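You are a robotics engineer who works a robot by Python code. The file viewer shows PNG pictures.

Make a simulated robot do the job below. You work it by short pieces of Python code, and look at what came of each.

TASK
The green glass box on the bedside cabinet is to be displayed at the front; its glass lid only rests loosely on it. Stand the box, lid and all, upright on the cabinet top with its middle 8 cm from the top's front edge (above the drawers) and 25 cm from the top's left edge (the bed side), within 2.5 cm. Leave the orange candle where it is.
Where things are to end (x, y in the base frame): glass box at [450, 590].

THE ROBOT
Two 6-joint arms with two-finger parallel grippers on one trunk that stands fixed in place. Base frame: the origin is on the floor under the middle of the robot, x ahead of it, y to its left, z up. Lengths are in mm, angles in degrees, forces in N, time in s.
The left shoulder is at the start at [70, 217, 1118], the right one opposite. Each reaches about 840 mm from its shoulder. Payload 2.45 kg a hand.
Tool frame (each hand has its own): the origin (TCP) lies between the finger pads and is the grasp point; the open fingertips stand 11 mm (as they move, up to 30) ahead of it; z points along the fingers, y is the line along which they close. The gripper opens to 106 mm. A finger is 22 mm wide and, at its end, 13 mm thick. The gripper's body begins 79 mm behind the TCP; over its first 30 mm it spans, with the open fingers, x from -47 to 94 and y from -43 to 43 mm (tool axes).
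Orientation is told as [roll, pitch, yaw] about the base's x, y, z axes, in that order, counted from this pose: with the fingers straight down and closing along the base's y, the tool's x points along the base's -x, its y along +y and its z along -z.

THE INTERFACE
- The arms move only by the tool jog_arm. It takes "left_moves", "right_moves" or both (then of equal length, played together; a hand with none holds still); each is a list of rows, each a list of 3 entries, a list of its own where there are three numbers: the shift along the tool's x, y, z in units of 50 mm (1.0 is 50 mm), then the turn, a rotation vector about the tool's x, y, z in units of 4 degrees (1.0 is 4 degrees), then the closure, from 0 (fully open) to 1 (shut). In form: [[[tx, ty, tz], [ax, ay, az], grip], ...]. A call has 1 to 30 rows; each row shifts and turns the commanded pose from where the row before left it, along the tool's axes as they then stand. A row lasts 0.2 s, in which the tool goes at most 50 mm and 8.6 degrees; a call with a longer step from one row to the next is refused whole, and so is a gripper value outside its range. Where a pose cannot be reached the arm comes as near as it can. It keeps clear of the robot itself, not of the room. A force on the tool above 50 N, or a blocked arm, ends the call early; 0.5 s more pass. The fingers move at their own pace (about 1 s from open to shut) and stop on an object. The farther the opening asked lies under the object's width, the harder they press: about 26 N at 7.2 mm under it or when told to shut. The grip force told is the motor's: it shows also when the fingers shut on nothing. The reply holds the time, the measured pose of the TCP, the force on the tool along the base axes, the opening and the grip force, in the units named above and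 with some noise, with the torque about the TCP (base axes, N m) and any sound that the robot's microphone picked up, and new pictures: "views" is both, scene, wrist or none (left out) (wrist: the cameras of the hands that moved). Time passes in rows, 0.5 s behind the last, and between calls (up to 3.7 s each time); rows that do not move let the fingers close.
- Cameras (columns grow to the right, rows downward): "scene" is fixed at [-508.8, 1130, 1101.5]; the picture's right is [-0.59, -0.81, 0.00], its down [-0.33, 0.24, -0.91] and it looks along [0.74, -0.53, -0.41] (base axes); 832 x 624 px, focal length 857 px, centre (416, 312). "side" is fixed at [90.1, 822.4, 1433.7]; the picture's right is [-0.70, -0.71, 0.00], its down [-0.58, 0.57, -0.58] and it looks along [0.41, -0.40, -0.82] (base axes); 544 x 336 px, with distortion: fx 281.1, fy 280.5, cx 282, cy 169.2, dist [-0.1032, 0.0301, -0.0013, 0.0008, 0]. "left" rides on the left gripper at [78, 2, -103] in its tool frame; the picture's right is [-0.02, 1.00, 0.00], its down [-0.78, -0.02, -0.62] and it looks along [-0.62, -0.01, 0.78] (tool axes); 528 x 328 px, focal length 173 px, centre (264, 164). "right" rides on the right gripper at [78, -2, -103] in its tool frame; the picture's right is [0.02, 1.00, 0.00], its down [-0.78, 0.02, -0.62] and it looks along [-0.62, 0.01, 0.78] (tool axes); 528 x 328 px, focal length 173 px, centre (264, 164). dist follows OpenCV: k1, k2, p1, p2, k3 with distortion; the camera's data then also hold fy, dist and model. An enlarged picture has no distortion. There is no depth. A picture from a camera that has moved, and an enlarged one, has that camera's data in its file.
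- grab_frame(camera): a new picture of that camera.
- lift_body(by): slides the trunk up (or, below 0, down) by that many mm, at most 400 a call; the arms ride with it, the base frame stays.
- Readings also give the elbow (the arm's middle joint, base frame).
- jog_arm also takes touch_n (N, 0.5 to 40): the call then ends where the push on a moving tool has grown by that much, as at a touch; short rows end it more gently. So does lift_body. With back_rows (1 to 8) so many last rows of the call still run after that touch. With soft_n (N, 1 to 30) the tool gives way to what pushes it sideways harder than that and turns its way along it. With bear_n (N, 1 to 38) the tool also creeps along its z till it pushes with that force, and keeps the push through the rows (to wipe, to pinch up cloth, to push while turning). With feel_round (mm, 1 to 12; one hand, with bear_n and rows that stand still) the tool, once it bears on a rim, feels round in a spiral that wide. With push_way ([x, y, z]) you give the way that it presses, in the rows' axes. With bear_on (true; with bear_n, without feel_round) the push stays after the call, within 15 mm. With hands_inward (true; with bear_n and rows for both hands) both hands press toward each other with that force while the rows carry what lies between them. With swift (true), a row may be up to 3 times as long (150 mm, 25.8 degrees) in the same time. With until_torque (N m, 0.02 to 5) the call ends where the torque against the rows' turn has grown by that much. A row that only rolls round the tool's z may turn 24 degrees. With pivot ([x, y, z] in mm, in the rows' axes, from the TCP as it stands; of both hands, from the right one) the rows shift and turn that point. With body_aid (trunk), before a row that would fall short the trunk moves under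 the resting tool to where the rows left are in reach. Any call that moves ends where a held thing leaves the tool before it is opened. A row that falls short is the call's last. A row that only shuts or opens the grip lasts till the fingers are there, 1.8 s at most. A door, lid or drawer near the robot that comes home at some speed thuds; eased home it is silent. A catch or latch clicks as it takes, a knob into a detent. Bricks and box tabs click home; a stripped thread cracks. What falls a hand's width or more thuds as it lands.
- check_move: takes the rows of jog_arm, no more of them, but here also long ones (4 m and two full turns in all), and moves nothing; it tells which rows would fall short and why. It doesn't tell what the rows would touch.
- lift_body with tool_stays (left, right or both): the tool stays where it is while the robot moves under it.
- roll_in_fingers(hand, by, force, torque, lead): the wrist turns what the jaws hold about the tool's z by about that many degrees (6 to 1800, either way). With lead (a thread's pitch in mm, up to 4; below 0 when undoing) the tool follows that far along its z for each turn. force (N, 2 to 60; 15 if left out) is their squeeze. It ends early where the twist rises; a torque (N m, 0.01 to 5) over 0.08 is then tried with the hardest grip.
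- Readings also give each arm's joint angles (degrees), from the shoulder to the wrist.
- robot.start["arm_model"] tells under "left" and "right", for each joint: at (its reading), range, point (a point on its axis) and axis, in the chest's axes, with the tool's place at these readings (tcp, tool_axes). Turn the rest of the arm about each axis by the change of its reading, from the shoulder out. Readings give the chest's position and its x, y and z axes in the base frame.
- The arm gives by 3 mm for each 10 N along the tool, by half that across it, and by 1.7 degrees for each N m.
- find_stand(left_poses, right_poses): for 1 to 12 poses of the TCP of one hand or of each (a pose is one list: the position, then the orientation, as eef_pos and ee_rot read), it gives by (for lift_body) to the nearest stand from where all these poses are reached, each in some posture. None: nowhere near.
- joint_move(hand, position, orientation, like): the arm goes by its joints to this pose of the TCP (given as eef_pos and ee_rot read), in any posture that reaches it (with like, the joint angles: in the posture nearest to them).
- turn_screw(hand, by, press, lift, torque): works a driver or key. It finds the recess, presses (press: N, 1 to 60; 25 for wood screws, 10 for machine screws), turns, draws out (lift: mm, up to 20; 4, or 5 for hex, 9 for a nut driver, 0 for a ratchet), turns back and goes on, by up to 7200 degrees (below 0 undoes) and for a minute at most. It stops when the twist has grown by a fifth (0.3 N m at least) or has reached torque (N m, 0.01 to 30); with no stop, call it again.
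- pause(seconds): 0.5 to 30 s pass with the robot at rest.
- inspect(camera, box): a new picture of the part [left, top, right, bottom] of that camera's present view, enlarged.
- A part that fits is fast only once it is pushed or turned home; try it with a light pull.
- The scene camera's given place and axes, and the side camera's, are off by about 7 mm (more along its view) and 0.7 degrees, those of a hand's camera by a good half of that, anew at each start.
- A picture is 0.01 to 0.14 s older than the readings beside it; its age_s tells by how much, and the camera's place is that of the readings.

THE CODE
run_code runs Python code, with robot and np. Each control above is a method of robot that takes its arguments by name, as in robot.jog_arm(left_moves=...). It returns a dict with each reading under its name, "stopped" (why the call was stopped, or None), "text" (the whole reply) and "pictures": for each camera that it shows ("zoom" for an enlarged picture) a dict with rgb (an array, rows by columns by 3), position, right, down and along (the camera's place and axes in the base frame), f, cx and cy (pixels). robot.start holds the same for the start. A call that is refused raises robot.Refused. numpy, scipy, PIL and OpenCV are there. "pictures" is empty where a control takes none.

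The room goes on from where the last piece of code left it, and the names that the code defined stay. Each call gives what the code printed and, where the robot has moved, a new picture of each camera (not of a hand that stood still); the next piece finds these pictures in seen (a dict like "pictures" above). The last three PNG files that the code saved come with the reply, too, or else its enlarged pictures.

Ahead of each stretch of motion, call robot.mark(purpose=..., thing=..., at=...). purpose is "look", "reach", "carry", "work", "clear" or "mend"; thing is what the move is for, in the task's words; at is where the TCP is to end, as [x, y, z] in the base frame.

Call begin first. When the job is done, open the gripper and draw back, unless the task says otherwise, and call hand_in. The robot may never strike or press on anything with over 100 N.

Request:
begin()

```text
The code runs in /workdir/runs/start0.
t: 0.0
left_eef_pos: [339.4, 378.2, 708.8]
left_ee_rot: [-0.1, 0.1, 0.0]
left_wrist_force: [0.0, 0.3, 0.6]
left_moment: [-0.01, 0.0, 0.02]
left_finger_gap: 105.9
left_grip_force: 0.0
left_joint angles: [-28.4, 75.8, 0.0, 119.3, 63.7, -71.9, 29.9]
left_elbow: [61.3, 502.4, 1040.3]
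right_eef_pos: [638.7, -215.4, 774.0]
right_ee_rot: [0.0, 0.1, 0.0]
right_wrist_force: [-0.5, 0.7, 0.1]
right_moment: [-0.03, 0.01, 0.0]
right_finger_gap: 106.0
right_grip_force: 0.0
right_joint angles: [50.1, 0.0, 0.0, 53.0, 0.0, -103.0, 0.0]
right_elbow: [319.0, -217.7, 947.1]
trunk travel left (down, up): [-590.0, 350.0]
chest position: [3.5, 0.6, 1116.2]
chest axes: [[1.0, 0.0, -0.0029], [0.0, 1.0, -0.001], [0.0029, 0.001, 1.0]]
at 0 s; pictures: scene, right, left, side
```

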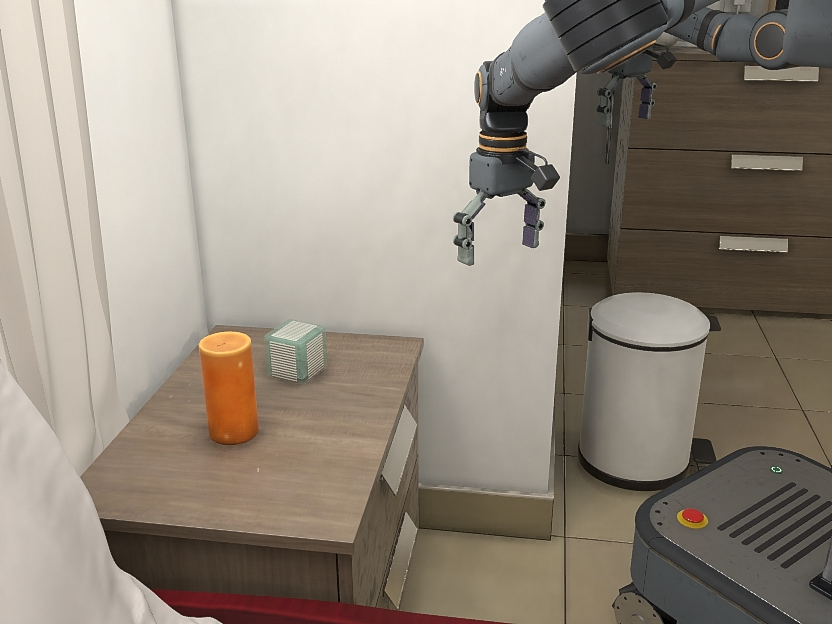

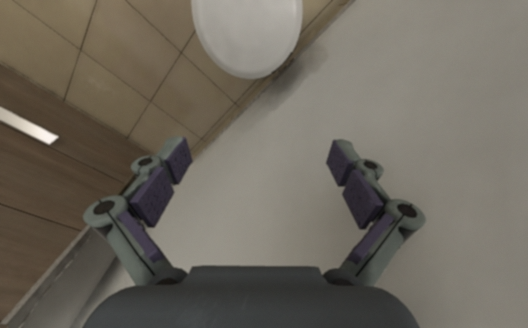

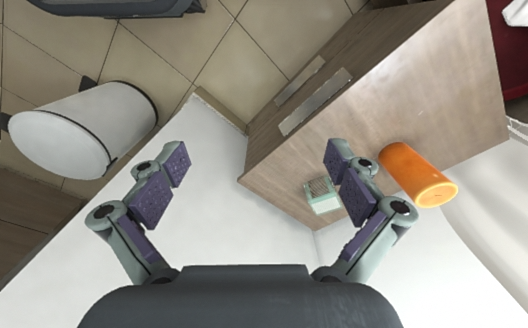

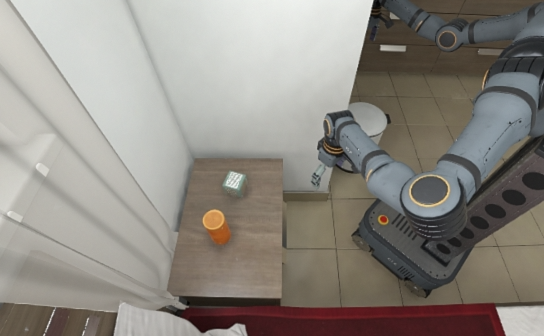

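```python
import pickle
print(robot.start.keys())
for k,v in robot.start['pictures'].items():
    print(k,{a:b for a,b in v.items() if a!='rgb'})
print(robot.start['arm_model'])
z1=robot.inspect(camera='scene',box=[245,300,345,400])
z2=robot.inspect(camera='side',box=[205,160,265,205])
z3=robot.inspect(camera='left',box=[285,160,365,225])
for z in (z1,z2,z3):
    print({a:(b if a!='rgb' else b.shape) for a,b in z['pictures']['zoom'].items()})
```

```text
dict_keys(['stopped', 'text', 't', 'left_eef_pos', 'left_ee_rot', 'left_wrist_force', 'left_moment', 'left_finger_gap', 'left_grip_force', 'left_joint angles', 'left_elbow', 'right_eef_pos', 'right_ee_rot', 'right_wrist_force', 'right_moment', 'right_finger_gap', 'right_grip_force', 'right_joint angles', 'right_elbow', 'trunk travel left (down, up)', 'chest position', 'chest axes', 'pictures', 'arm_model'])
scene {'position': array([-508.8, 1130. , 1101.5]), 'right': array([-0.5854, -0.8108,  0.    ]), 'down': array([-0.3325,  0.2401, -0.912 ]), 'along': array([ 0.7394, -0.5339, -0.4102]), 'f': 857.2, 'cx': 416.0, 'cy': 312.0, 'age_s': 0.054}
right {'position': array([ 562.4, -217.1,  877.9]), 'right': array([-0.0205,  0.9998, -0.0012]), 'down': array([0.7857, 0.0169, 0.6184]), 'along': array([ 0.6183,  0.0117, -0.7859]), 'f': 173.4, 'cx': 264.0, 'cy': 164.0, 'age_s': 0.041}
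left {'position': array([261.2, 380.9, 811.2]), 'right': array([ 0.0224,  0.9998, -0.0019]), 'down': array([ 0.7838, -0.0165,  0.6209]), 'along': array([ 0.6207, -0.0154, -0.784 ]), 'f': 173.4, 'cx': 264.0, 'cy': 164.0, 'age_s': 0.049}
side {'position': array([  90.1,  822.4, 1433.7]), 'right': array([-0.701 , -0.7131,  0.    ]), 'down': array([-0.5833,  0.5734, -0.5754]), 'along': array([ 0.4103, -0.4033, -0.8179]), 'f': 281.1, 'cx': 282.0, 'cy': 169.2, 'fy': 280.5, 'dist': array([-0.1032,  0.0301, -0.0013,  0.0008,  0.    ]), 'model': 'radial', 'age_s': 0.106}
{'left': {'at': [-28.45, 75.78, 0.0, 119.34, 63.68, -71.9, 29.93], 'range': [[-66.0, 170.0], [-23.0, 147.0], [0.0, 0.0], [2.0, 144.0], [-164.0, 164.0], [-115.0, 55.0], [-172.0, 172.0]], 'point': [[66.8, 146.5, 0.8], [66.8, 215.5, 0.9], [56.4, 302.1, -18.4], [58.2, 504.1, -77.2], [153.1, 480.1, -121.4], [333.9, 376.1, -188.8], [334.1, 376.1, -243.8]], 'axis': [[0.0, -1.0, -0.001], [0.8806, 0.0005, -0.4738], [0.0, 0.0, 0.0], [-0.4593, -0.2448, -0.8539], [-0.8247, 0.4746, 0.3075], [-0.4994, -0.8664, -0.0023], [-0.0039, -0.0004, 1.0]], 'slides': [False, False, False, False, False, False, False], 'tcp': [334.7, 376.1, -405.8], 'tool_axes': [[-1.0, 0.0006, -0.0039], [0.0006, 1.0, 0.0004], [0.0039, 0.0004, -1.0]]}, 'right': {'at': [50.07, 0.01, 0.0, 53.04, 0.0, -103.01, 0.0], 'range': [[-66.0, 170.0], [-23.0, 147.0], [0.0, 0.0], [2.0, 144.0], [-164.0, 164.0], [-115.0, 55.0], [-172.0, 172.0]], 'point': [[66.8, -148.8, 0.5], [66.8, -217.9, 0.4], [135.4, -217.8, -56.7], [314.5, -217.7, -167.2], [421.7, -217.7, -172.3], [635.1, -217.8, -122.0], [635.3, -217.7, -177.0]], 'axis': [[0.0, -1.0, -0.001], [-0.6396, 0.0008, -0.7687], [0.0, 0.0, 0.0], [-0.0001, -1.0, -0.001], [0.9733, -0.0003, 0.2296], [-0.0001, -1.0, -0.001], [0.0046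, 0.001, -1.0]], 'slides': [False, False, False, False, False, False, False], 'tcp': [636.1, -217.5, -339.0], 'tool_axes': [[-1.0, 0.0, -0.0046], [0.0, 1.0, 0.001], [0.0046, 0.001, -1.0]]}}
{'position': array([-508.8, 1130. , 1101.5]), 'right': array([-0.5854, -0.8108,  0.    ]), 'down': array([-0.3325,  0.2401, -0.912 ]), 'along': array([ 0.7394, -0.5339, -0.4102]), 'f': 5349.0, 'cx': 1171.0, 'cy': 74.9, 'age_s': 0.054, 'rgb': (624, 832, 3)}
{'position': array([  90.1,  822.4, 1433.7]), 'right': array([-0.701 , -0.7131,  0.    ]), 'down': array([-0.5833,  0.5734, -0.5754]), 'along': array([ 0.4103, -0.4033, -0.8179]), 'f': 2051.7, 'cx': 618.1, 'cy': 67.8, 'age_s': 0.106, 'rgb': (333, 544, 3)}
{'position': array([261.2, 380.9, 811.2]), 'right': array([ 0.0224,  0.9998, -0.0019]), 'down': array([ 0.7838, -0.0165,  0.6209]), 'along': array([ 0.6207, -0.0154, -0.784 ]), 'f': 875.1, 'cx': -43.8, 'cy': 20.2, 'age_s': 0.049, 'rgb': (328, 528, 3)}
at 0 s; pictures: 002_zoom.png, 003_zoom.png, 004_zoom.png
```

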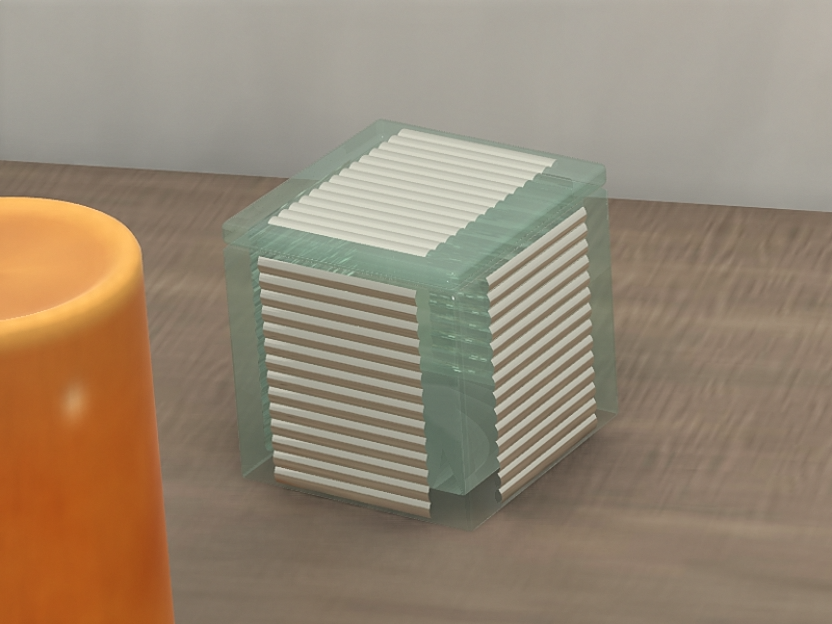

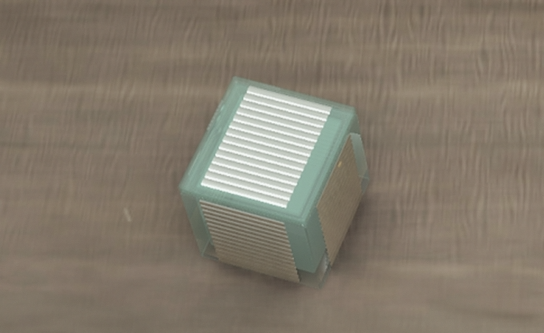

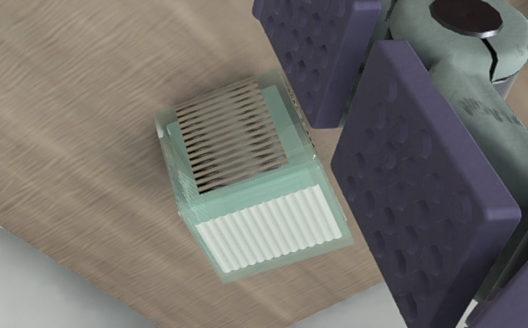

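```python
from PIL import Image
Z={'box_scene':z1['pictures']['zoom'],'box_side':z2['pictures']['zoom'],'box_left':z3['pictures']['zoom']}
Z['cab_scene']=robot.inspect(camera='scene',box=[60,290,460,590])['pictures']['zoom']
Z['cab_side']=robot.inspect(camera='side',box=[110,150,350,310])['pictures']['zoom']
Z['cab_left']=robot.inspect(camera='left',box=[200,0,528,240])['pictures']['zoom']
```

```text
at 0 s; pictures: 005_zoom.png, 006_zoom.png, 007_zoom.png
```

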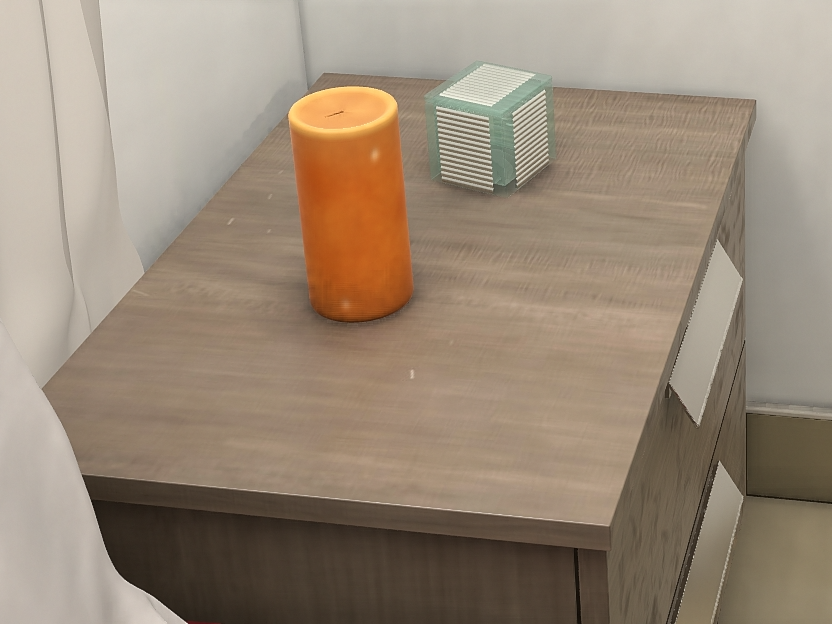

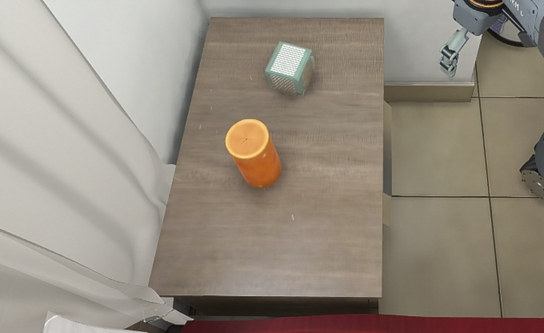

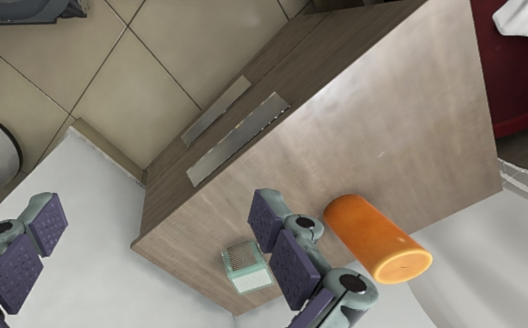

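```python
def ray(c,u,v):
    d=c['along']+c['right']*(u-c['cx'])/c['f']+c['down']*(v-c['cy'])/c.get('fy',c['f'])
    return np.array(c['position'],float),d/np.linalg.norm(d)
def tri(*obs):
    A=np.zeros((3,3));b=np.zeros(3);R=[]
    for c,u,v in obs:
        p,d=ray(Z[c] if isinstance(c,str) else c,u,v);M=np.eye(3)-np.outer(d,d);A+=M;b+=M@p;R.append((p,M))
    x=np.linalg.solve(A,b)
    return x.round(1),[round(float(np.linalg.norm(M@(x-p))),1) for p,M in R]
def onz(c,u,v,z):
    p,d=ray(Z[c] if isinstance(c,str) else c,u,v);return (p+d*(z-p[2])/d[2]).round(1)
def proj(c,x):
    c=Z[c] if isinstance(c,str) else c
    r=np.array(x)-c['position'];w=r@c['along']
    return np.array([c['cx']+c['f']*(r@c['right'])/w,c['cy']+c['f']*(r@c['down'])/w])
print('front right',tri(('cab_scene',756,99),('cab_side',384,18),('cab_left',131,247)))
print('back right',tri(('cab_scene',323,73),('cab_side',210,17),('cab_left',236,316)))
print('front left',tri(('cab_scene',610,526),('cab_side',381,296)))
print('back left',tri(('cab_left',503,190),('cab_side',147,295)))
print('speck',tri(('cab_scene',412,374),('cab_side',293,217),('cab_left',381,154)))
print('candle top',tri(('cab_scene',343,109),('cab_side',247,138),('cab_left',403,266)))
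print('box top far',tri(('box_scene',381,119),('box_side',234,76),('box_left',223,283)))
print('box top right',tri(('box_scene',606,166),('box_side',356,108),('box_left',186,216)))
print('box top near',tri(('box_scene',457,275),('box_side',305,219),('box_left',320,163)))
print('box top left',tri(('box_scene',223,222),('box_side',178,187),('box_left',354,243)))
print('box bot near',tri(('box_scene',470,530),('box_side',319,288)))
print('white far',tri(('box_scene',402,128),('box_side',249,86),('box_left',226,272)))
print('white right',tri(('box_scene',556,161),('box_side',332,108),('box_left',196,226)))
print('white near',tri(('box_scene',424,256),('box_side',286,207),('box_left',319,184)))
print('white left',tri(('box_scene',269,221),('box_side',201,184),('box_left',342,237)))
```

```text
front right (array([641.2, 282.4, 411.6]), [4.1, 7.0, 5.4])
back right (array([925.2, 569.5, 414.4]), [10.0, 5.9, 8.7])
front left (array([220.8, 697.8, 410.6]), [0.4, 0.4])
back left (array([491.2, 978.1, 438.6]), [0.4, 0.4])
speck (array([422. , 727.2, 425.7]), [7.2, 7.1, 6.1])
candle top (array([530.1, 712.5, 574.5]), [7.9, 6.8, 5.9])
box top far (array([703.7, 523.3, 496.5]), [9.4, 6.3, 8.0])
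box top right (array([638. , 490.9, 499.1]), [10.0, 7.3, 8.8])
box top near (array([602.3, 555.4, 497.8]), [8.5, 7.5, 7.0])
box top left (array([666.1, 589.9, 498.2]), [8.9, 6.1, 7.4])
box bot near (array([617.9, 545.5, 403.4]), [1.9, 1.9])
white far (array([691.7, 522.6, 497.9]), [9.1, 6.8, 7.7])
white right (array([649. , 499.1, 497.6]), [9.0, 6.7, 8.0])
white near (array([615.3, 557.8, 499.2]), [8.8, 6.8, 7.5])
white left (array([658.3, 580.6, 499.4]), [9.4, 6.3, 7.9])
at 0 s; pictures: none, as the robot has not moved
```

```python
Z['g_scene']=robot.inspect(camera='scene',box=[420,130,600,270])['pictures']['zoom']
Z['g_side']=robot.inspect(camera='side',box=[280,130,380,192])['pictures']['zoom']
Z['g_left']=robot.inspect(camera='left',box=[70,100,450,328])['pictures']['zoom']
from scipy.spatial.transform import Rotation as Rot
R0=np.diag([-1.,1,-1])
def Rof(rpy): return Rot.from_euler('xyz',rpy,degrees=True).as_matrix()@R0
s=robot.start
P=np.array(s['left_eef_pos']);R=Rof(s['left_ee_rot'])
for n in ['g_scene','g_side','g_left']:
    for t in ([11,53,11],[-11,53,11],[11,-53,11],[-11,-53,11],[0,0,0],[0,0,-79],[0,0,-162]):
        print(n,t,proj(n,P+R@t).round(1))
```

```text
g_scene [11, 53, 11] [249.5 554.1]
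g_scene [-11, 53, 11] [204.1 534. ]
g_scene [11, -53, 11] [508.2 485.4]
g_scene [-11, -53, 11] [461.4 467.2]
g_scene [0, 0, 0] [360.  475.9]
g_scene [0, 0, -79] [369.5 228.6]
g_scene [0, 0, -162] [380.1 -46.5]
g_side [11, 53, 11] [208.8 314.3]
g_side [-11, 53, 11] [180.4 291.2]
g_side [11, -53, 11] [324.4 208.9]
g_side [-11, -53, 11] [296.1 188. ]
g_side [0, 0, 0] [256.1 238.9]
g_side [0, 0, -79] [275.  157.9]
g_side [0, 0, -162] [298.4  57.5]
g_left [11, 53, 11] [366.1  65.5]
g_left [-11, 53, 11] [357.7  97.7]
g_left [11, -53, 11] [170.6  69.3]
g_left [-11, -53, 11] [180.7 100.9]
g_left [0, 0, 0] [268.2  95.9]
g_left [0, 0, -79] [266.9 268.8]
g_left [0, 0, -162] [  177.7 11827.3]
at 0 s; pictures: 008_zoom.png, 009_zoom.png, 010_zoom.png
```

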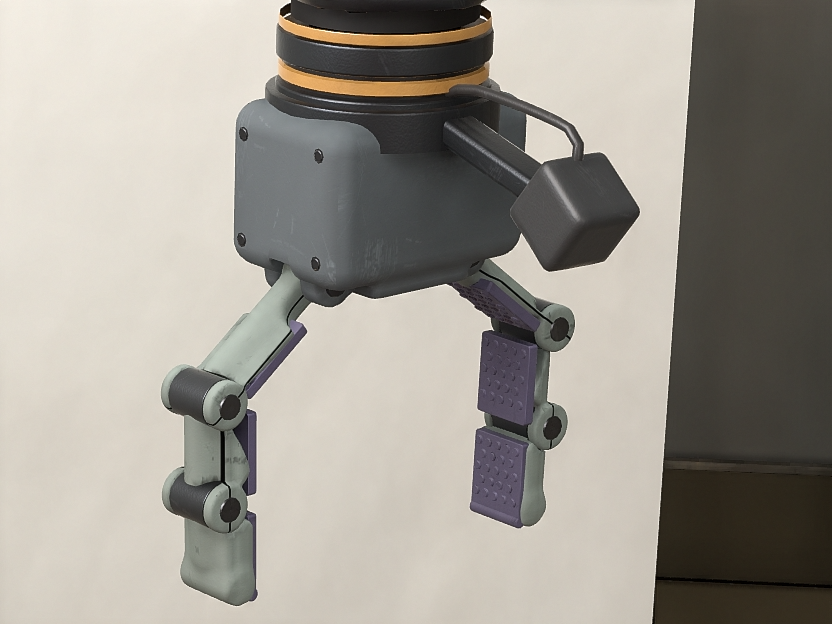

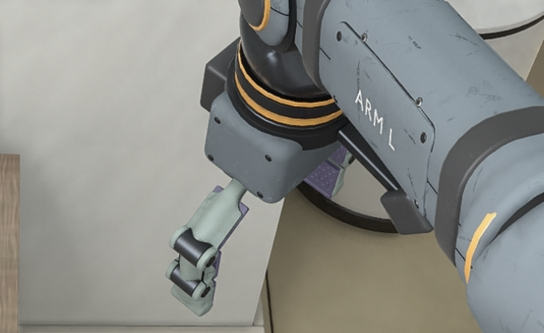

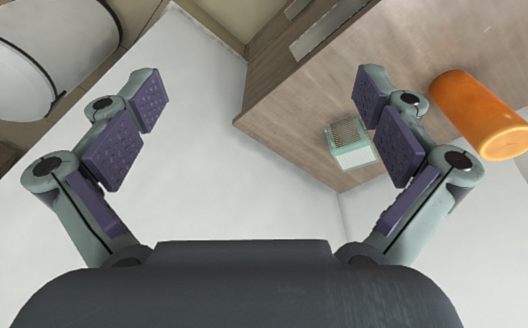

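```python
from scipy.optimize import least_squares
camidx={'scene':0,'side':1,'left':2}
def adj(c,p):
    B=np.array([c['right'],c['down'],c['along']]).T
    B2=B@Rot.from_rotvec(np.radians(p[3:6])).as_matrix()
    d=dict(c);d['position']=c['position']+B@p[:3];d['right'],d['down'],d['along']=B2.T
    return d
def e(a): return np.array([np.cos(np.radians(a)),np.sin(np.radians(a)),0])
names=['fx','fy','zt','ca','W','D','bx','by','bz','ba','bw','bd','ww','wd','wz','sx','sy','kx','ky','kz','tip','flx','fly','fl2x','fl2y']
x0=dict(fx=641,fy=282,zt=415,ca=135,W=590,D=400,bx=653,by=540,bz=498,ba=28,bw=36.5,bd=36.5,ww=24,wd=33.5,wz=1,sx=422,sy=727,kx=530,ky=712,kz=574,tip=11,flx=0,fly=0,fl2x=0,fl2y=0)
def pts(q):
    F=np.array([q['fx'],q['fy'],q['zt']]);u=e(q['ca']);v=e(q['ca']-90)
    B=np.array([q['bx'],q['by'],q['bz']]);a=e(q['ba']);b=e(q['ba']+90);zz=np.array([0,0,1.])
    d=dict(FR=F,FL=F+u*q['W'],BR=F+v*q['D'],BL=F+u*q['W']+v*q['D'],speck=np.array([q['sx'],q['sy'],q['zt']]),candle=np.array([q['kx'],q['ky'],q['kz']]))
    for n,(i,j) in dict(far=(1,-1),right=(-1,-1),near=(-1,1),left=(1,1)).items():
        d['t'+n]=B+a*i*q['bw']+b*j*q['bd'];d['w'+n]=B+a*i*q['ww']+b*j*q['wd']+zz*q['wz']
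        d['b'+n]=d['t'+n].copy();d['b'+n][2]=q['zt']
    for n,t in dict(pp=[11,53],mp=[-11,53],pm=[11,-53],mm=[-11,-53]).items():
        d[n]=P0+R_0@np.array(t+[q['tip']])
    return d
P0=P.copy();R_0=R.copy()
OBS=[('FR','cab_scene',756,99),('FR','cab_side',384,18),('FR','cab_left',131,247),
('BR','cab_scene',323,73),('BR','cab_side',210,17),('BR','cab_left',236,316),
('FL','cab_scene',610,526),('FL','cab_side',381,296),('BL','cab_left',503,190),
('speck','cab_scene',412,374),('speck','cab_side',293,217),('speck','cab_left',381,154),
('candle','cab_scene',343,109),('candle','cab_side',247,138),('candle','cab_left',403,266),
('tfar','box_scene',381,119),('tfar','box_side',234,76),('tfar','box_left',223,283),
('tright','box_scene',606,166),('tright','box_side',356,108),('tright','box_left',186,216),
('tnear','box_scene',457,275),('tnear','box_side',305,219),('tnear','box_left',320,163),
('tleft','box_scene',223,222),('tleft','box_side',178,187),('tleft','box_left',354,243),
('bnear','box_scene',470,530),('bnear','box_side',319,288),
('wfar','box_scene',402,128),('wfar','box_side',249,86),('wfar','box_left',226,272),
('wright','box_scene',556,161),('wright','box_side',332,108),('wright','box_left',196,226),
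('wnear','box_scene',424,256),('wnear','box_side',286,207),('wnear','box_left',319,184),
('wleft','box_scene',269,221),('wleft','box_side',201,184),('wleft','box_left',342,237),
('pm','g_scene',521,527),('mm','g_scene',471,510),('pp','g_scene',257,598),
('pp','g_left',359,65),('mp','g_left',351,97),('pm','g_left',158,68),('mm','g_left',169,100),('pp','g_side',213,305)]
def unpack(x): return dict(zip(names,x[18:]))
def res(x,verbose=False):
    q=unpack(x);d=pts(q);r=[]
    for n,c,u,v in OBS:
        i=camidx[c.split('_')[1]];cc=adj(Z[c],x[6*i:6*i+6])
        er=proj(cc,d[n])-[u,v]
        sg=3 if (c.startswith('box') or c=='g_scene' or c=='g_side') else 1.0
        if verbose: print(n,c,er.round(1))
        r+=list(er/sg)
    for i,sc in enumerate([1,1,.55]):
        r+=list(x[6*i:6*i+6]/(sc*np.array([5,5,9,.5,.5,.5])))
    r+=[(q['tip']-11)/1.5,q['flx'],q['fly'],q['fl2x'],q['fl2y']]
    return np.array(r)
sol=least_squares(res,np.r_[np.zeros(18),[x0[n] for n in names]],loss='soft_l1')
res(sol.x,True)
q=unpack(sol.x);sd=np.sqrt(np.diag(np.linalg.inv(sol.jac.T@sol.jac)))
print(sol.x[:18].reshape(3,6).round(2))
print({n:(round(q[n],1),round(sd[18+i],1)) for i,n in enumerate(names)})
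d=pts(q);print('target',d['FL']-e(q['ca'])*250+e(q['ca']-90)*80)
```

```text
FR cab_scene [0.2 0.6]
FR cab_side [-0.1  0.4]
FR cab_left [-0.7  1.6]
BR cab_scene [ 0.  -0.7]
BR cab_side [0.4 0.3]
BR cab_left [1.9 0.3]
FL cab_scene [-0.2 -0.4]
FL cab_side [0.5 0.2]
BL cab_left [ 0.1 -0.2]
speck cab_scene [0.1 0.3]
speck cab_side [-0.3 -0.3]
speck cab_left [-0.   0.1]
candle cab_scene [0.1 0.4]
candle cab_side [ 0.3 -0. ]
candle cab_left [0.1 1.5]
tfar box_scene [-2.1  0.1]
tfar box_side [-0.5  0.1]
tfar box_left [ 1.6 -0.3]
tright box_scene [-1.6 -0.5]
tright box_side [-1.3  0.1]
tright box_left [-5.4 -3.5]
tnear box_scene [-2.5 -0.8]
tnear box_side [-1.8  1. ]
tnear box_left [-0.1  2.5]
tleft box_scene [-0.9  1.6]
tleft box_side [ 0.1 -1.5]
tleft box_left [ 0.6 -0.2]
bnear box_scene [0.9 1. ]
bnear box_side [1.2 0.3]
wfar box_scene [3.7 0.5]
wfar box_side [0.5 0.3]
wfar box_left [-0.1 -0.4]
wright box_scene [ 2.3 -1.1]
wright box_side [-0.4  0.1]
wright box_left [ 0.6 -2.1]
wnear box_scene [ 1.3 -1.2]
wnear box_side [-0.4 -0.7]
wnear box_left [-0.9 -0.4]
wleft box_scene [-0.5 -0.1]
wleft box_side [ 0.2 -0.9]
wleft box_left [-0.1 -1.5]
pm g_scene [-2.8  0.5]
mm g_scene [ 0.  -0.7]
pp g_scene [ 2.1 -0.4]
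pp g_left [-0.1 -0.5]
mp g_left [-0.2  0.5]
pm g_left [ 0.  -0.2]
mm g_left [0.5 0.3]
pp g_side [ 0.5 -0. ]
[[-2.32 -1.76  6.64  0.61 -0.02  0.22]
 [-0.22  0.12  0.55 -0.37 -0.17 -0.19]
 [ 3.93  0.25  3.39 -0.01  0.49 -0.1 ]]
{'fx': (np.float64(622.0), np.float64(3.7)), 'fy': (np.float64(300.6), np.float64(2.3)), 'zt': (np.float64(439.6), np.float64(3.5)), 'ca': (np.float64(135.3), np.float64(0.2)), 'W': (np.float64(576.4), np.float64(4.4)), 'D': (np.float64(392.6), np.float64(3.3)), 'bx': (np.float64(641.7), np.float64(3.3)), 'by': (np.float64(546.3), np.float64(1.8)), 'bz': (np.float64(513.2), np.float64(3.0)), 'ba': (np.float64(28.5), np.float64(0.5)), 'bw': (np.float64(35.3), np.float64(0.5)), 'bd': (np.float64(36.5), np.float64(0.6)), 'ww': (np.float64(23.9), np.float64(0.5)), 'wd': (np.float64(32.1), np.float64(0.5)), 'wz': (np.float64(1.2), np.float64(0.6)), 'sx': (np.float64(418.2), np.float64(2.4)), 'sy': (np.float64(729.2), np.float64(2.5)), 'kx': (np.float64(524.7), np.float64(2.7)), 'ky': (np.float64(714.7), np.float64(2.5)), 'kz': (np.float64(585.7), np.float64(2.6)), 'tip': (np.float64(10.9), np.float64(1.4)), 'flx': (np.float64(0.0), np.float64(1.0)), 'fly': (np.float64(0.0), np.float64(1.0)), 'fl2x': (np.float64(0.0), np.float64(1.0)), 'fl2y': (np.float64(0.0), np.float64(1.0))}
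target [446.4700521  587.13077224 439.55282212]
at 0 s; pictures: none, as the robot has not moved
```

```python
camp=sol.x[:18].reshape(3,6).copy()
sc=adj(robot.start['pictures']['scene'],camp[0]);lf=adj(robot.start['pictures']['left'],camp[2]);rt=robot.start['pictures']['right']
print('bin top',tri((sc,650,316),(lf,57,146)))
print('wall corner floor',onz(sc,551,539,0),onz(lf,197,88,0),'wall other',onz(sc,420,528,0))
print('right cam wall foot',onz(rt,333,0,0),onz(rt,205,135,0))
print('dresser foot',onz(rt,0,62,0),onz(rt,130,136,0))
def pose(yaw,tilt): return Rot.from_euler('xyz',[0,-tilt,yaw],degrees=True).as_matrix()@R0
print(pose(28.5,30).round(2))
for t in (0,15,25,30,35,45):
    r=robot.find_stand(left_poses=[[640,545,480,0,-t,28.5],[640,545,530,0,-t,28.5],[448,588,480,0,-t,45]])
    print(t,r['text'])
M=robot.start['arm_model']['left']
def fk(qj,chest):
    T=np.eye(4);ps=[]
    for i in range(7):
        p=np.array(M['point'][i]);a=np.array(M['axis'][i]);ps.append((T@np.r_[p,1])[:3]+chest)
        if np.linalg.norm(a)<.5: continue
        Rr=Rot.from_rotvec(a/np.linalg.norm(a)*np.radians(qj[i]-M['at'][i])).as_matrix()
        A=np.eye(4);A[:3,:3]=Rr;A[:3,3]=p-Rr@p;T=T@A
    return (T@np.r_[M['tcp'],1])[:3]+chest,T[:3,:3]@np.array(M['tool_axes']).T,ps
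def ik(p,Rm,chest,q0=None):
    idx=[0,1,3,4,5,6];q0=np.array(M['at'] if q0 is None else q0,float);rg=np.array(M['range'])[idx]
    def f(x):
        qq=np.zeros(7);qq[idx]=x;a,b,_=fk(qq,chest)
        return np.r_[a-p,200*Rot.from_matrix(b.T@Rm).as_rotvec()]
    s_=least_squares(f,q0[idx],bounds=(rg[:,0],rg[:,1]));qq=np.zeros(7);qq[idx]=s_.x
    return qq,np.linalg.norm(s_.fun)
for dz in (-200,-250,-300):
    ch=np.array(robot.start['chest position'])+[0,0,dz]
    qq,er=ik(P0,R_0,ch);print(dz,'start',qq.round(),round(er,1))
    for t in (30,35):
        for p,y in (([600,523,560],28.5),([640,545,480],28.5),([448,588,480],45),([448,588,480],28.5),([400,540,580],45)):
            qq,er=ik(np.array(p),pose(y,t),ch);print(dz,t,p,y,qq.round(),round(er,1),fk(qq,ch)[2][3].round())
```

```text
bin top (array([ 520.7, -204.1,  387.6]), [2.1, 2.1])
wall corner floor [464.4 101.1   0. ] [471.1  89.    0. ] wall other [646.7 291.4   0. ]
right cam wall foot [477.3  34.9   0. ] [1050.2 -544.3    0. ]
dresser foot [  705.7 -1380.      0. ] [1065.7 -974.8    0. ]
[[-0.76 -0.48  0.44]
 [-0.41  0.88  0.24]
 [-0.5   0.   -0.87]]
0 by: None
15 by: None
25 by: None
30 by: None
35 by: None
45 by: -200.0
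-200 start [  1.  90.   0. 125.  92. -98.  35.] 32.8
-200 30 [600, 523, 560] 28.5 [ 23.  38.   0.  74.  25. -72.  19.] 0.0 [191. 399. 713.]
-200 30 [640, 545, 480] 28.5 [ 39.  29.   0.  40.  19. -53.   8.] 0.0 [256. 362. 734.]
-200 30 [448, 588, 480] 45 [-13.  60.   0.  87.  36. -55.  53.] 0.0 [ 64. 473. 764.]
-200 30 [448, 588, 480] 28.5 [-20.  66.   0.  86.  50. -43.  35.] 0.0 [ 58. 488. 794.]
-200 30 [400, 540, 580] 45 [-28.  90.   0. 108.  48. -63.  83.] 41.2 [ 96. 514. 904.]
-200 35 [600, 523, 560] 28.5 [ 19.  39.   0.  78.  24. -67.  22.] 0.0 [174. 403. 708.]
-200 35 [640, 545, 480] 28.5 [ 33.  30.   0.  47.  19. -50.  11.] 0.0 [236. 364. 717.]
-200 35 [448, 588, 480] 45 [-17.  60.   0.  90.  29. -51.  60.] 0.0 [ 56. 473. 765.]
-200 35 [448, 588, 480] 28.5 [-24.  68.   0.  88.  43. -36.  44.] 0.0 [ 51. 492. 803.]
-200 35 [400, 540, 580] 45 [-31.  90.   0. 112.  37. -64.  92.] 42.6 [ 96. 514. 902.]
-250 start [  11.   90.    0.  124.   97. -105.   35.] 29.5
-250 30 [600, 523, 560] 28.5 [ 26.  41.   0.  79.  28. -79.  20.] 0.0 [195. 411. 677.]
-250 30 [640, 545, 480] 28.5 [ 36.  32.   0.  51.  20. -63.  10.] 0.0 [244. 374. 682.]
-250 30 [448, 588, 480] 45 [-22.  76.   0.  94.  46. -52.  63.] 0.0 [ 71. 505. 789.]
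-250 30 [448, 588, 480] 28.5 [-35.  90.   0.  91.  61. -33.  51.] 6.1 [ 95. 514. 851.]
-250 30 [400, 540, 580] 45 [-19.  90.   0. 109.  54. -74.  77.] 54.9 [ 98. 514. 858.]
-250 35 [600, 523, 560] 28.5 [ 21.  42.   0.  83.  27. -73.  24.] 0.0 [177. 417. 672.]
-250 35 [640, 545, 480] 28.5 [ 31.  33.   0.  57.  20. -58.  13.] 0.0 [226. 377. 669.]
-250 35 [448, 588, 480] 45 [-27.  79.   0.  97.  38. -48.  74.] 0.0 [ 71. 508. 803.]
-250 35 [448, 588, 480] 28.5 [-37.  90.   0.  93.  48. -29.  64.] 11.4 [ 94. 514. 849.]
-250 35 [400, 540, 580] 45 [-22.  90.   0. 113.  45. -74.  85.] 57.8 [ 98. 514. 857.]
-300 start [  21.   90.    0.  123.  102. -112.   35.] 21.1
-300 30 [600, 523, 560] 28.5 [ 29.  43.   0.  82.  29. -85.  20.] 0.0 [203. 419. 642.]
-300 30 [640, 545, 480] 28.5 [ 37.  34.   0.  59.  21. -70.  12.] 0.0 [241. 385. 638.]
-300 30 [448, 588, 480] 45 [-26.  90.   0.  96.  56. -52.  69.] 13.5 [ 97. 514. 805.]
-300 30 [448, 588, 480] 28.5 [-26.  90.   0.  92.  67. -45.  44.] 27.2 [ 97. 514. 805.]
-300 30 [400, 540, 580] 45 [ -9.  90.   0. 109.  60. -84.  71.] 62.6 [100. 514. 813.]
-300 35 [600, 523, 560] 28.5 [ 24.  45.   0.  86.  29. -80.  24.] 0.0 [185. 427. 638.]
-300 35 [640, 545, 480] 28.5 [ 32.  35.   0.  64.  22. -66.  15.] 0.0 [223. 389. 627.]
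-300 35 [448, 588, 480] 45 [-28.  90.   0.  99.  47. -51.  78.] 17.7 [ 96. 514. 804.]
-300 35 [448, 588, 480] 28.5 [-28.  90.   0.  94.  57. -42.  54.] 34.8 [ 96. 514. 804.]
-300 35 [400, 540, 580] 45 [-11.  90.   0. 113.  52. -83.  78.] 66.9 [ 99. 514. 812.]
at 0 s; pictures: scene, side
```

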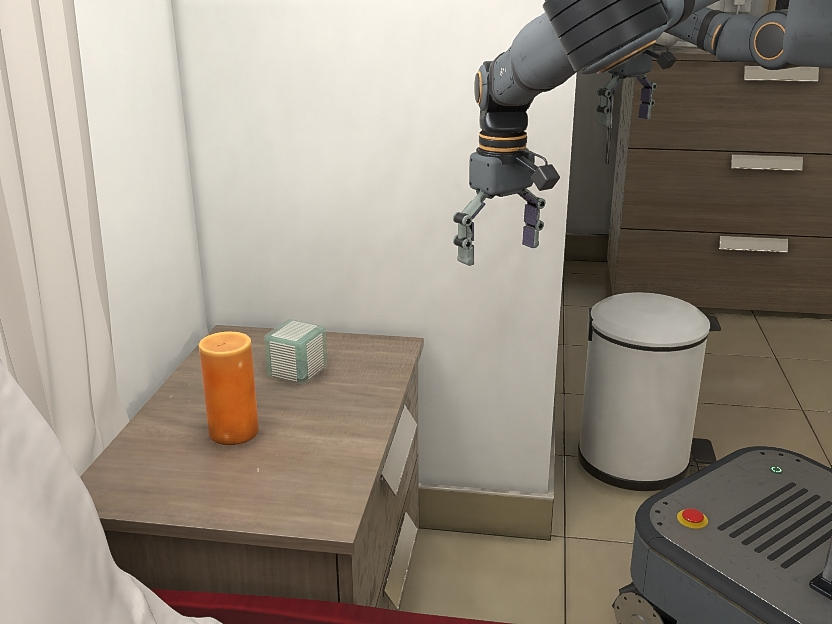

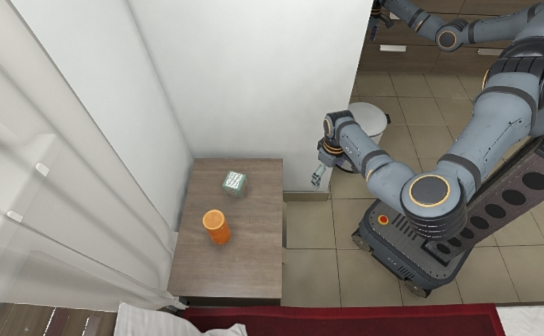

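```python
for t in (30,35,40,45,50):
    out=[]
    for ps in ([[640,545,480,0,-t,28.5]],[[448,588,480,0,-t,45]],[[448,588,510,0,-t,45]],[[630,540,485,0,-t,28.5],[440,580,485,0,-t,45],[440,580,515,0,-t,45]]):
        out.append(robot.find_stand(left_poses=ps)['text'])
    print(t,out)
for dz in (-140,-170,-200):
    ch=np.array(robot.start['chest position'])+[0,0,dz]
    qq,er=ik(P0,R_0,ch);print(dz,'start',qq.round(),round(er,1))
    for t in (35,40,45):
        g=np.array([636,543,482.]);pl=np.array([443,583,482.])
        for p,y in ((g-100*pose(28.5,t)[:,2],28.5),(g,28.5),(pl+[0,0,30],45),(pl,45),(pl-100*pose(45,t)[:,2],45)):
            qq,er=ik(np.array(p),pose(y,t),ch);print(dz,t,p.round(),y,qq.round(),round(er,1),fk(qq,ch)[2][3].round())
```

```text
30 ['by: -400.0', 'by: -200.0', 'by: -200.0', 'by: -200.0']
35 ['by: -400.0', 'by: -200.0', 'by: -200.0', 'by: -200.0']
40 ['by: -400.0', 'by: -200.0', 'by: -200.0', 'by: -200.0']
45 ['by: -500.0', 'by: -200.0', 'by: -200.0', 'by: -200.0']
50 ['by: -400.0', 'by: -200.0', 'by: -200.0', 'by: -200.0']
-140 start [-10.  90.   0. 124.  85. -88.  35.] 30.0
-140 35 [586. 516. 564.] 28.5 [ 14.  36.   0.  75.  22. -60.  23.] 0.0 [159. 391. 752.]
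-140 35 [636. 543. 482.] 28.5 [ 39.  27.   0.  27.  18. -36.   6.] 0.0 [263. 349. 791.]
-140 35 [443. 583. 512.] 45 [-15.  54.   0.  87.  24. -50.  57.] 0.0 [ 53. 457. 800.]
-140 35 [443. 583. 482.] 45 [-12.  48.   0.  81.  21. -47.  53.] 0.0 [ 58. 437. 776.]
-140 35 [402. 542. 564.] 45 [-44.  90.   0. 107.  26. -46. 102.] 6.9 [ 92. 514. 957.]
-140 40 [580. 512. 559.] 28.5 [  9.  36.   0.  79.  18. -54.  28.] 0.0 [138. 393. 746.]
-140 40 [636. 543. 482.] 28.5 [ 34.  27.   0.  34.  16. -33.  10.] 0.0 [243. 350. 772.]
-140 40 [443. 583. 512.] 45 [-18.  53.   0.  88.  16. -47.  64.] 0.0 [ 45. 453. 797.]
-140 40 [443. 583. 482.] 45 [-14.  47.   0.  83.  12. -44.  60.] 0.0 [ 50. 433. 772.]
-140 40 [398. 538. 559.] 45 [-48.  90.   0. 109.  14. -48. 113.] 3.1 [ 90. 514. 955.]
-140 45 [574. 509. 553.] 28.5 [  5.  36.   0.  82.  14. -48.  33.] 0.0 [120. 392. 740.]
-140 45 [636. 543. 482.] 28.5 [ 30.  26.   0.  38.  14. -28.  14.] 0.0 [228. 349. 760.]
-140 45 [443. 583. 512.] 45 [-19.  51.   0.  89.   7. -44.  70.] 0.0 [ 37. 448. 791.]
-140 45 [443. 583. 482.] 45 [-16.  45.   0.  83.   3. -41.  66.] 0.0 [ 42. 427. 766.]
-140 45 [393. 533. 553.] 45 [-44.  77.   0. 110.   4. -52. 107.] 0.0 [ 46. 506. 909.]
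-170 start [ -5.  90.   0. 125.  88. -93.  35.] 32.3
-170 35 [586. 516. 564.] 28.5 [ 14.  39.   0.  80.  24. -64.  24.] 0.0 [157. 402. 729.]
-170 35 [636. 543. 482.] 28.5 [ 34.  28.   0.  41.  18. -45.  10.] 0.0 [241. 358. 747.]
-170 35 [443. 583. 512.] 45 [-19.  61.   0.  92.  29. -51.  63.] 0.0 [ 52. 478. 803.]
-170 35 [443. 583. 482.] 45 [-15.  54.   0.  87.  24. -50.  57.] 0.0 [ 53. 457. 770.]
-170 35 [402. 542. 564.] 45 [-39.  90.   0. 109.  31. -53.  97.] 22.3 [ 93. 514. 929.]
-170 40 [580. 512. 559.] 28.5 [  9.  39.   0.  84.  21. -58.  29.] 0.0 [136. 405. 724.]
-170 40 [636. 543. 482.] 28.5 [ 29.  29.   0.  46.  17. -40.  13.] 0.0 [224. 359. 734.]
-170 40 [443. 583. 512.] 45 [-22.  61.   0.  93.  20. -49.  69.] 0.0 [ 45. 476. 801.]
-170 40 [443. 583. 482.] 45 [-18.  53.   0.  88.  16. -47.  64.] 0.0 [ 45. 453. 767.]
-170 40 [398. 538. 559.] 45 [-44.  90.   0. 111.  18. -54. 108.] 19.5 [ 92. 514. 927.]
-170 45 [574. 509. 553.] 28.5 [  4.  39.   0.  87.  16. -52.  34.] 0.0 [117. 405. 720.]
-170 45 [636. 543. 482.] 28.5 [ 26.  28.   0.  49.  14. -35.  17.] 0.0 [211. 358. 724.]
-170 45 [443. 583. 512.] 45 [-23.  59.   0.  95.  10. -47.  75.] 0.0 [ 37. 471. 794.]
-170 45 [443. 583. 482.] 45 [-19.  51.   0.  89.   7. -44.  70.] 0.0 [ 37. 448. 761.]
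-170 45 [393. 533. 553.] 45 [-48.  90.   0. 113.   7. -56. 118.] 13.5 [ 90. 514. 925.]
-200 start [  1.  90.   0. 125.  92. -98.  35.] 32.8
-200 35 [586. 516. 564.] 28.5 [ 15.  41.   0.  83.  26. -68.  26.] 0.0 [157. 412. 708.]
-200 35 [636. 543. 482.] 28.5 [ 31.  30.   0.  49.  19. -51.  12.] 0.0 [230. 366. 713.]
-200 35 [443. 583. 512.] 45 [-25.  72.   0.  96.  34. -50.  71.] 0.0 [ 60. 500. 822.]
-200 35 [443. 583. 482.] 45 [-19.  61.   0.  92.  29. -51.  63.] 0.0 [ 52. 478. 773.]
-200 35 [402. 542. 564.] 45 [-34.  90.   0. 110.  35. -60.  93.] 35.5 [ 95. 514. 901.]
-200 40 [580. 512. 559.] 28.5 [  9.  42.   0.  88.  23. -62.  30.] 0.0 [135. 417. 705.]
-200 40 [636. 543. 482.] 28.5 [ 27.  31.   0.  54.  17. -46.  15.] 0.0 [213. 367. 702.]
-200 40 [443. 583. 512.] 45 [-27.  72.   0.  98.  25. -48.  78.] 0.0 [ 54. 499. 822.]
-200 40 [443. 583. 482.] 45 [-22.  61.   0.  93.  20. -49.  69.] 0.0 [ 45. 476. 771.]
-200 40 [398. 538. 559.] 45 [-39.  90.   0. 114.  23. -61. 104.] 33.9 [ 93. 514. 899.]
-200 45 [574. 509. 553.] 28.5 [  4.  43.   0.  91.  18. -56.  36.] 0.0 [116. 418. 702.]
-200 45 [636. 543. 482.] 28.5 [ 23.  31.   0.  57.  15. -41.  19.] 0.0 [200. 367. 694.]
-200 45 [443. 583. 512.] 45 [-29.  70.   0.  99.  15. -48.  85.] 0.0 [ 47. 496. 813.]
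-200 45 [443. 583. 482.] 45 [-23.  59.   0.  95.  10. -47.  75.] 0.0 [ 37. 471. 764.]
-200 45 [393. 533. 553.] 45 [-44.  90.   0. 116.  11. -62. 114.] 28.9 [ 92. 514. 897.]
at 0 s; pictures: scene, side
```

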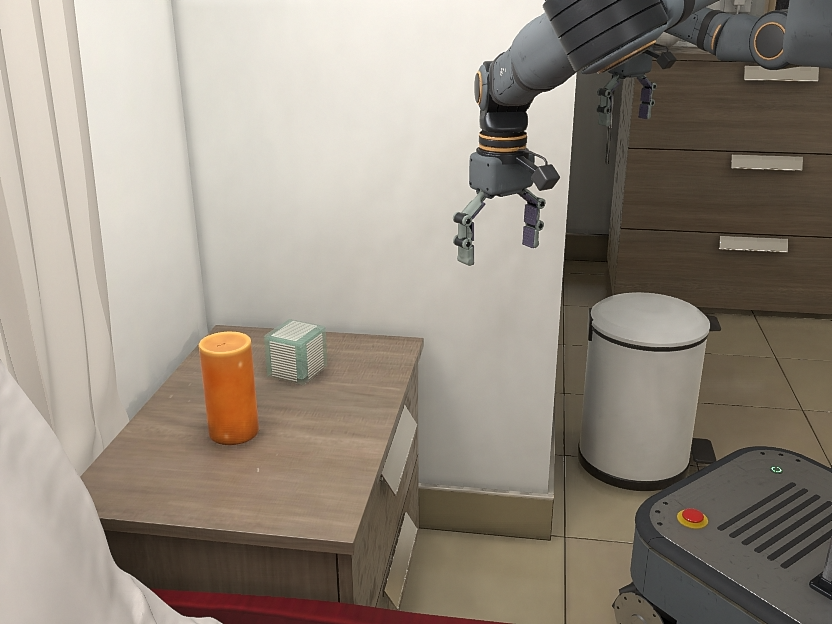

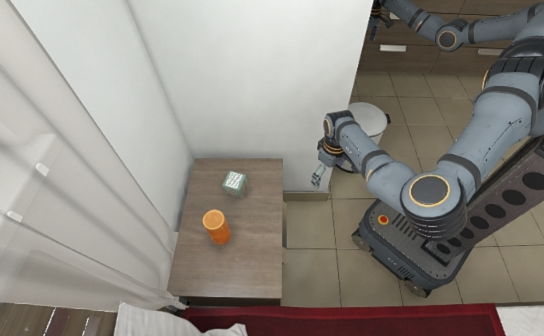

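```python
gl=adj(Z['g_left'],camp[2])
def ontool(c,u,v,xx,P=P0,R=R_0):
    p,d=ray(c,u,v);p=R.T@(p-P);d=R.T@d;return (p+d*(xx-p[0])/d[0]).round(1)
for u,v,xx in [(359,65,11),(351,97,-11),(379,94,11),(366,130,-11),(386,105,11),(373,140,-11),(417,148,11),(397,188,-11),(430,166,11),(388,212,11)]:
    print(u,v,ontool(gl,u,v,xx))
from scipy.spatial.transform import Slerp
def rows_from(poses,P,R,grips):
    out=[]
    for (p,r),g in zip(poses,grips):
        out.append([(R.T@(p-P)/50).tolist(),(np.degrees(Rot.from_matrix(R.T@r).as_rotvec())/4).tolist(),float(g)]);P,R=p,r
    return out
def bez(ctrl,t):
    c=[np.array(a,float) for a in ctrl]
    while len(c)>1: c=[a*(1-t)+b*t for a,b in zip(c,c[1:])]
    return c[0]
def path(ctrl,Ra,Rb,n):
    ts=np.linspace(0,1,400);pp=np.array([bez(ctrl,t) for t in ts]);L=np.r_[0,np.cumsum(np.linalg.norm(np.diff(pp,axis=0),axis=1))]
    sl=Slerp([0,1],Rot.from_matrix([Ra,Rb]));out=[]
    for i in range(1,n+1):
        s_=0.5-0.5*np.cos(np.pi*i/n);out.append((bez(ctrl,np.interp(s_*L[-1],L,ts)),sl(s_).as_matrix()))
    return out
TILT=35;Rg=pose(28.5,TILT)
padc=np.array([642.,546.5,439+42]);G=padc-9*Rg[:,2];PRE=G-100*Rg[:,2];print(G,PRE)
ch=np.array(robot.start['chest position'])+[0,0,-170]
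S=P0+[0,0,-170];qq=None
for p,r in path([S,(S+PRE)/2+[0,0,30],PRE],R_0,Rg,11):
    qq,er=ik(p,r,ch,qq);print(p.round(),qq.round(),round(er,1))
```

```text
359 65 [11.  52.9 10.4]
351 97 [-11.   53.2  11.4]
379 94 [ 11.   54.2 -14.9]
366 130 [-11.   53.4 -15.5]
386 105 [ 11.   54.4 -22.5]
373 140 [-11.   54.7 -22.1]
417 148 [ 11.   56.1 -45.7]
397 188 [-11.   55.5 -47.3]
430 166 [ 11.   56.7 -53. ]
388 212 [ 11.   37.7 -67.6]
[637.46338091 544.03681681 488.3723684 ] [587.05650214 516.66811468 570.28757283]
[344. 381. 541.] [-27.  73.   0. 118.  63. -74.  29.] 0.0
[358. 389. 545.] [-25.  73.   0. 117.  62. -73.  29.] 0.0
[381. 401. 552.] [-22.  71.   0. 115.  60. -73.  30.] 0.0
[410. 418. 560.] [-17.  67.   0. 112.  56. -75.  29.] 0.0
[444. 437. 567.] [-10.  61.   0. 107.  51. -76.  28.] 0.0
[480. 457. 571.] [ -4.  55.   0. 102.  44. -76.  27.] 0.0
[514. 476. 573.] [  2.  49.   0.  96.  38. -74.  26.] 0.0
[544. 493. 573.] [  7.  45.   0.  90.  32. -71.  25.] 0.0
[567. 506. 572.] [ 11.  42.   0.  85.  28. -68.  24.] 0.0
[582. 514. 571.] [ 14.  40.   0.  81.  25. -66.  24.] 0.0
[587. 517. 570.] [ 15.  39.   0.  80.  24. -65.  24.] 0.0
at 0 s; pictures: none, as the robot has not moved
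```

```python
robot.mark(purpose='reach',thing='green glass box',at=G.round().tolist())
r=robot.lift_body(by=-170);print(r['text'])
def cur(r): return np.array(r['left_eef_pos']),Rof(r['left_ee_rot'])
Pc,Rc=cur(r)
ps=path([Pc,(Pc+PRE)/2+[0,0,30],PRE],Rc,Rg,11)
rows=rows_from(ps,Pc,Rc,[0]*11)
c=robot.check_move(left_moves=rows);print(c)
```

```text
t: 2.8
left_eef_pos: [338.1, 377.3, 538.0]
left_ee_rot: [-0.1, 0.2, 0.0]
left_wrist_force: [0.3, 0.5, 0.2]
left_moment: [0.01, -0.01, -0.02]
left_finger_gap: 105.9
left_grip_force: 0.0
left_joint angles: [-28.2, 75.6, 0.0, 119.2, 63.7, -72.2, 29.7]
left_elbow: [60.1, 505.3, 866.6]
right_eef_pos: [640.4, -216.2, 605.4]
right_ee_rot: [0.0, 0.1, 0.0]
right_wrist_force: [-0.5, -0.3, 0.5]
right_moment: [0.02, -0.03, 0.03]
right_finger_gap: 106.0
right_grip_force: 0.1
right_joint angles: [50.4, 0.0, 0.0, 52.6, -0.1, -103.0, 0.0]
right_elbow: [317.1, -216.1, 779.4]
trunk travel left (down, up): [-420.0, 520.0]
chest position: [2.8, 0.8, 947.4]
chest axes: [[1.0, 0.0, -0.0028], [0.0, 1.0, -0.0011], [0.0028, 0.0011, 1.0]]
{'stopped': None, 'text': 'every row is in reach', 'every row is in reach': '', 'pictures': {}}
at 3 s; pictures: scene, right, left, side
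```

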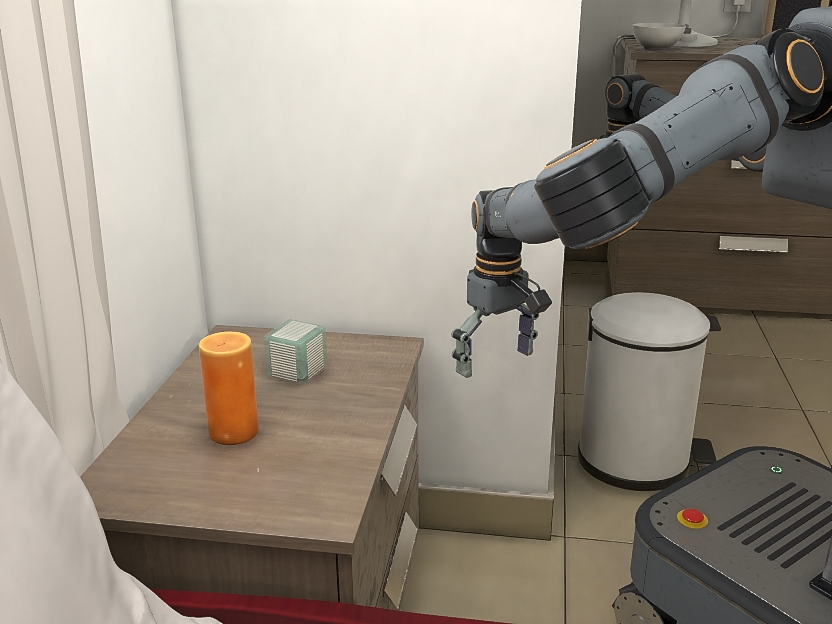

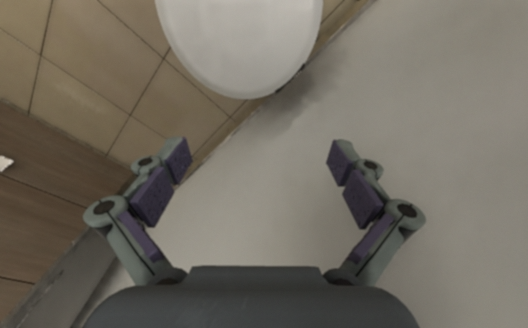

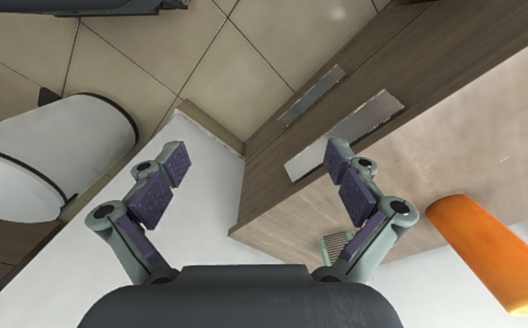

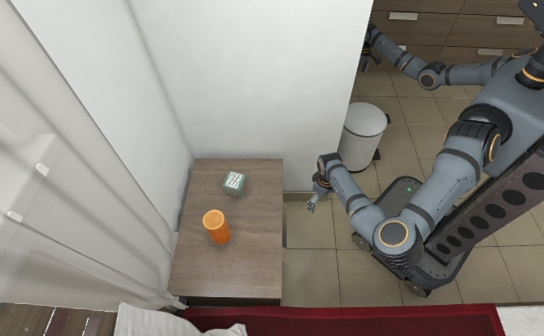

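```python
P1,R1=Pc.copy(),Rc.copy()
Z['g1_scene']=robot.inspect(camera='scene',box=[420,260,600,400])['pictures']['zoom']
Z['cab1_left']=robot.inspect(camera='left',box=[200,80,528,290])['pictures']['zoom']
r=robot.jog_arm(left_moves=rows);print(r['text'])
P2,R2=cur(r)
Z['box2_left']=robot.inspect(camera='left',box=[164,40,364,170])['pictures']['zoom']
Z['g2_scene']=robot.inspect(camera='scene',box=[230,230,450,395])['pictures']['zoom']
Z['g2_side']=robot.inspect(camera='side',box=[200,135,310,205])['pictures']['zoom']
```

```text
t: 6.3
left_eef_pos: [584.6, 517.4, 571.7]
left_ee_rot: [-0.1, -35.4, 28.7]
left_wrist_force: [0.4, -0.5, -0.8]
left_moment: [-0.01, -0.02, 0.03]
left_finger_gap: 105.9
left_grip_force: 0.0
left_joint angles: [13.5, 40.2, 0.0, 81.8, 24.6, -64.7, 25.7]
left_elbow: [152.5, 407.4, 734.0]
right_eef_pos: [640.5, -216.2, 605.0]
right_ee_rot: [0.0, 0.1, 0.0]
right_wrist_force: [0.3, 0.1, 0.3]
right_moment: [0.0, 0.04, -0.01]
right_finger_gap: 106.0
right_grip_force: 0.0
right_joint angles: [50.3, 0.0, 0.0, 52.8, -0.1, -103.0, 0.0]
right_elbow: [317.8, -216.7, 781.4]
left joints allow a turn about the tool's z of: [190.0, -140.0]
trunk travel left (down, up): [-420.0, 520.0]
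chest position: [3.3, 0.8, 947.4]
chest axes: [[1.0, 0.0, -0.0034], [0.0, 1.0, -0.001], [0.0034, 0.001, 1.0]]
at 6 s; pictures: scene, left, side, 045_zoom.png, 046_zoom.png, 047_zoom.png
```

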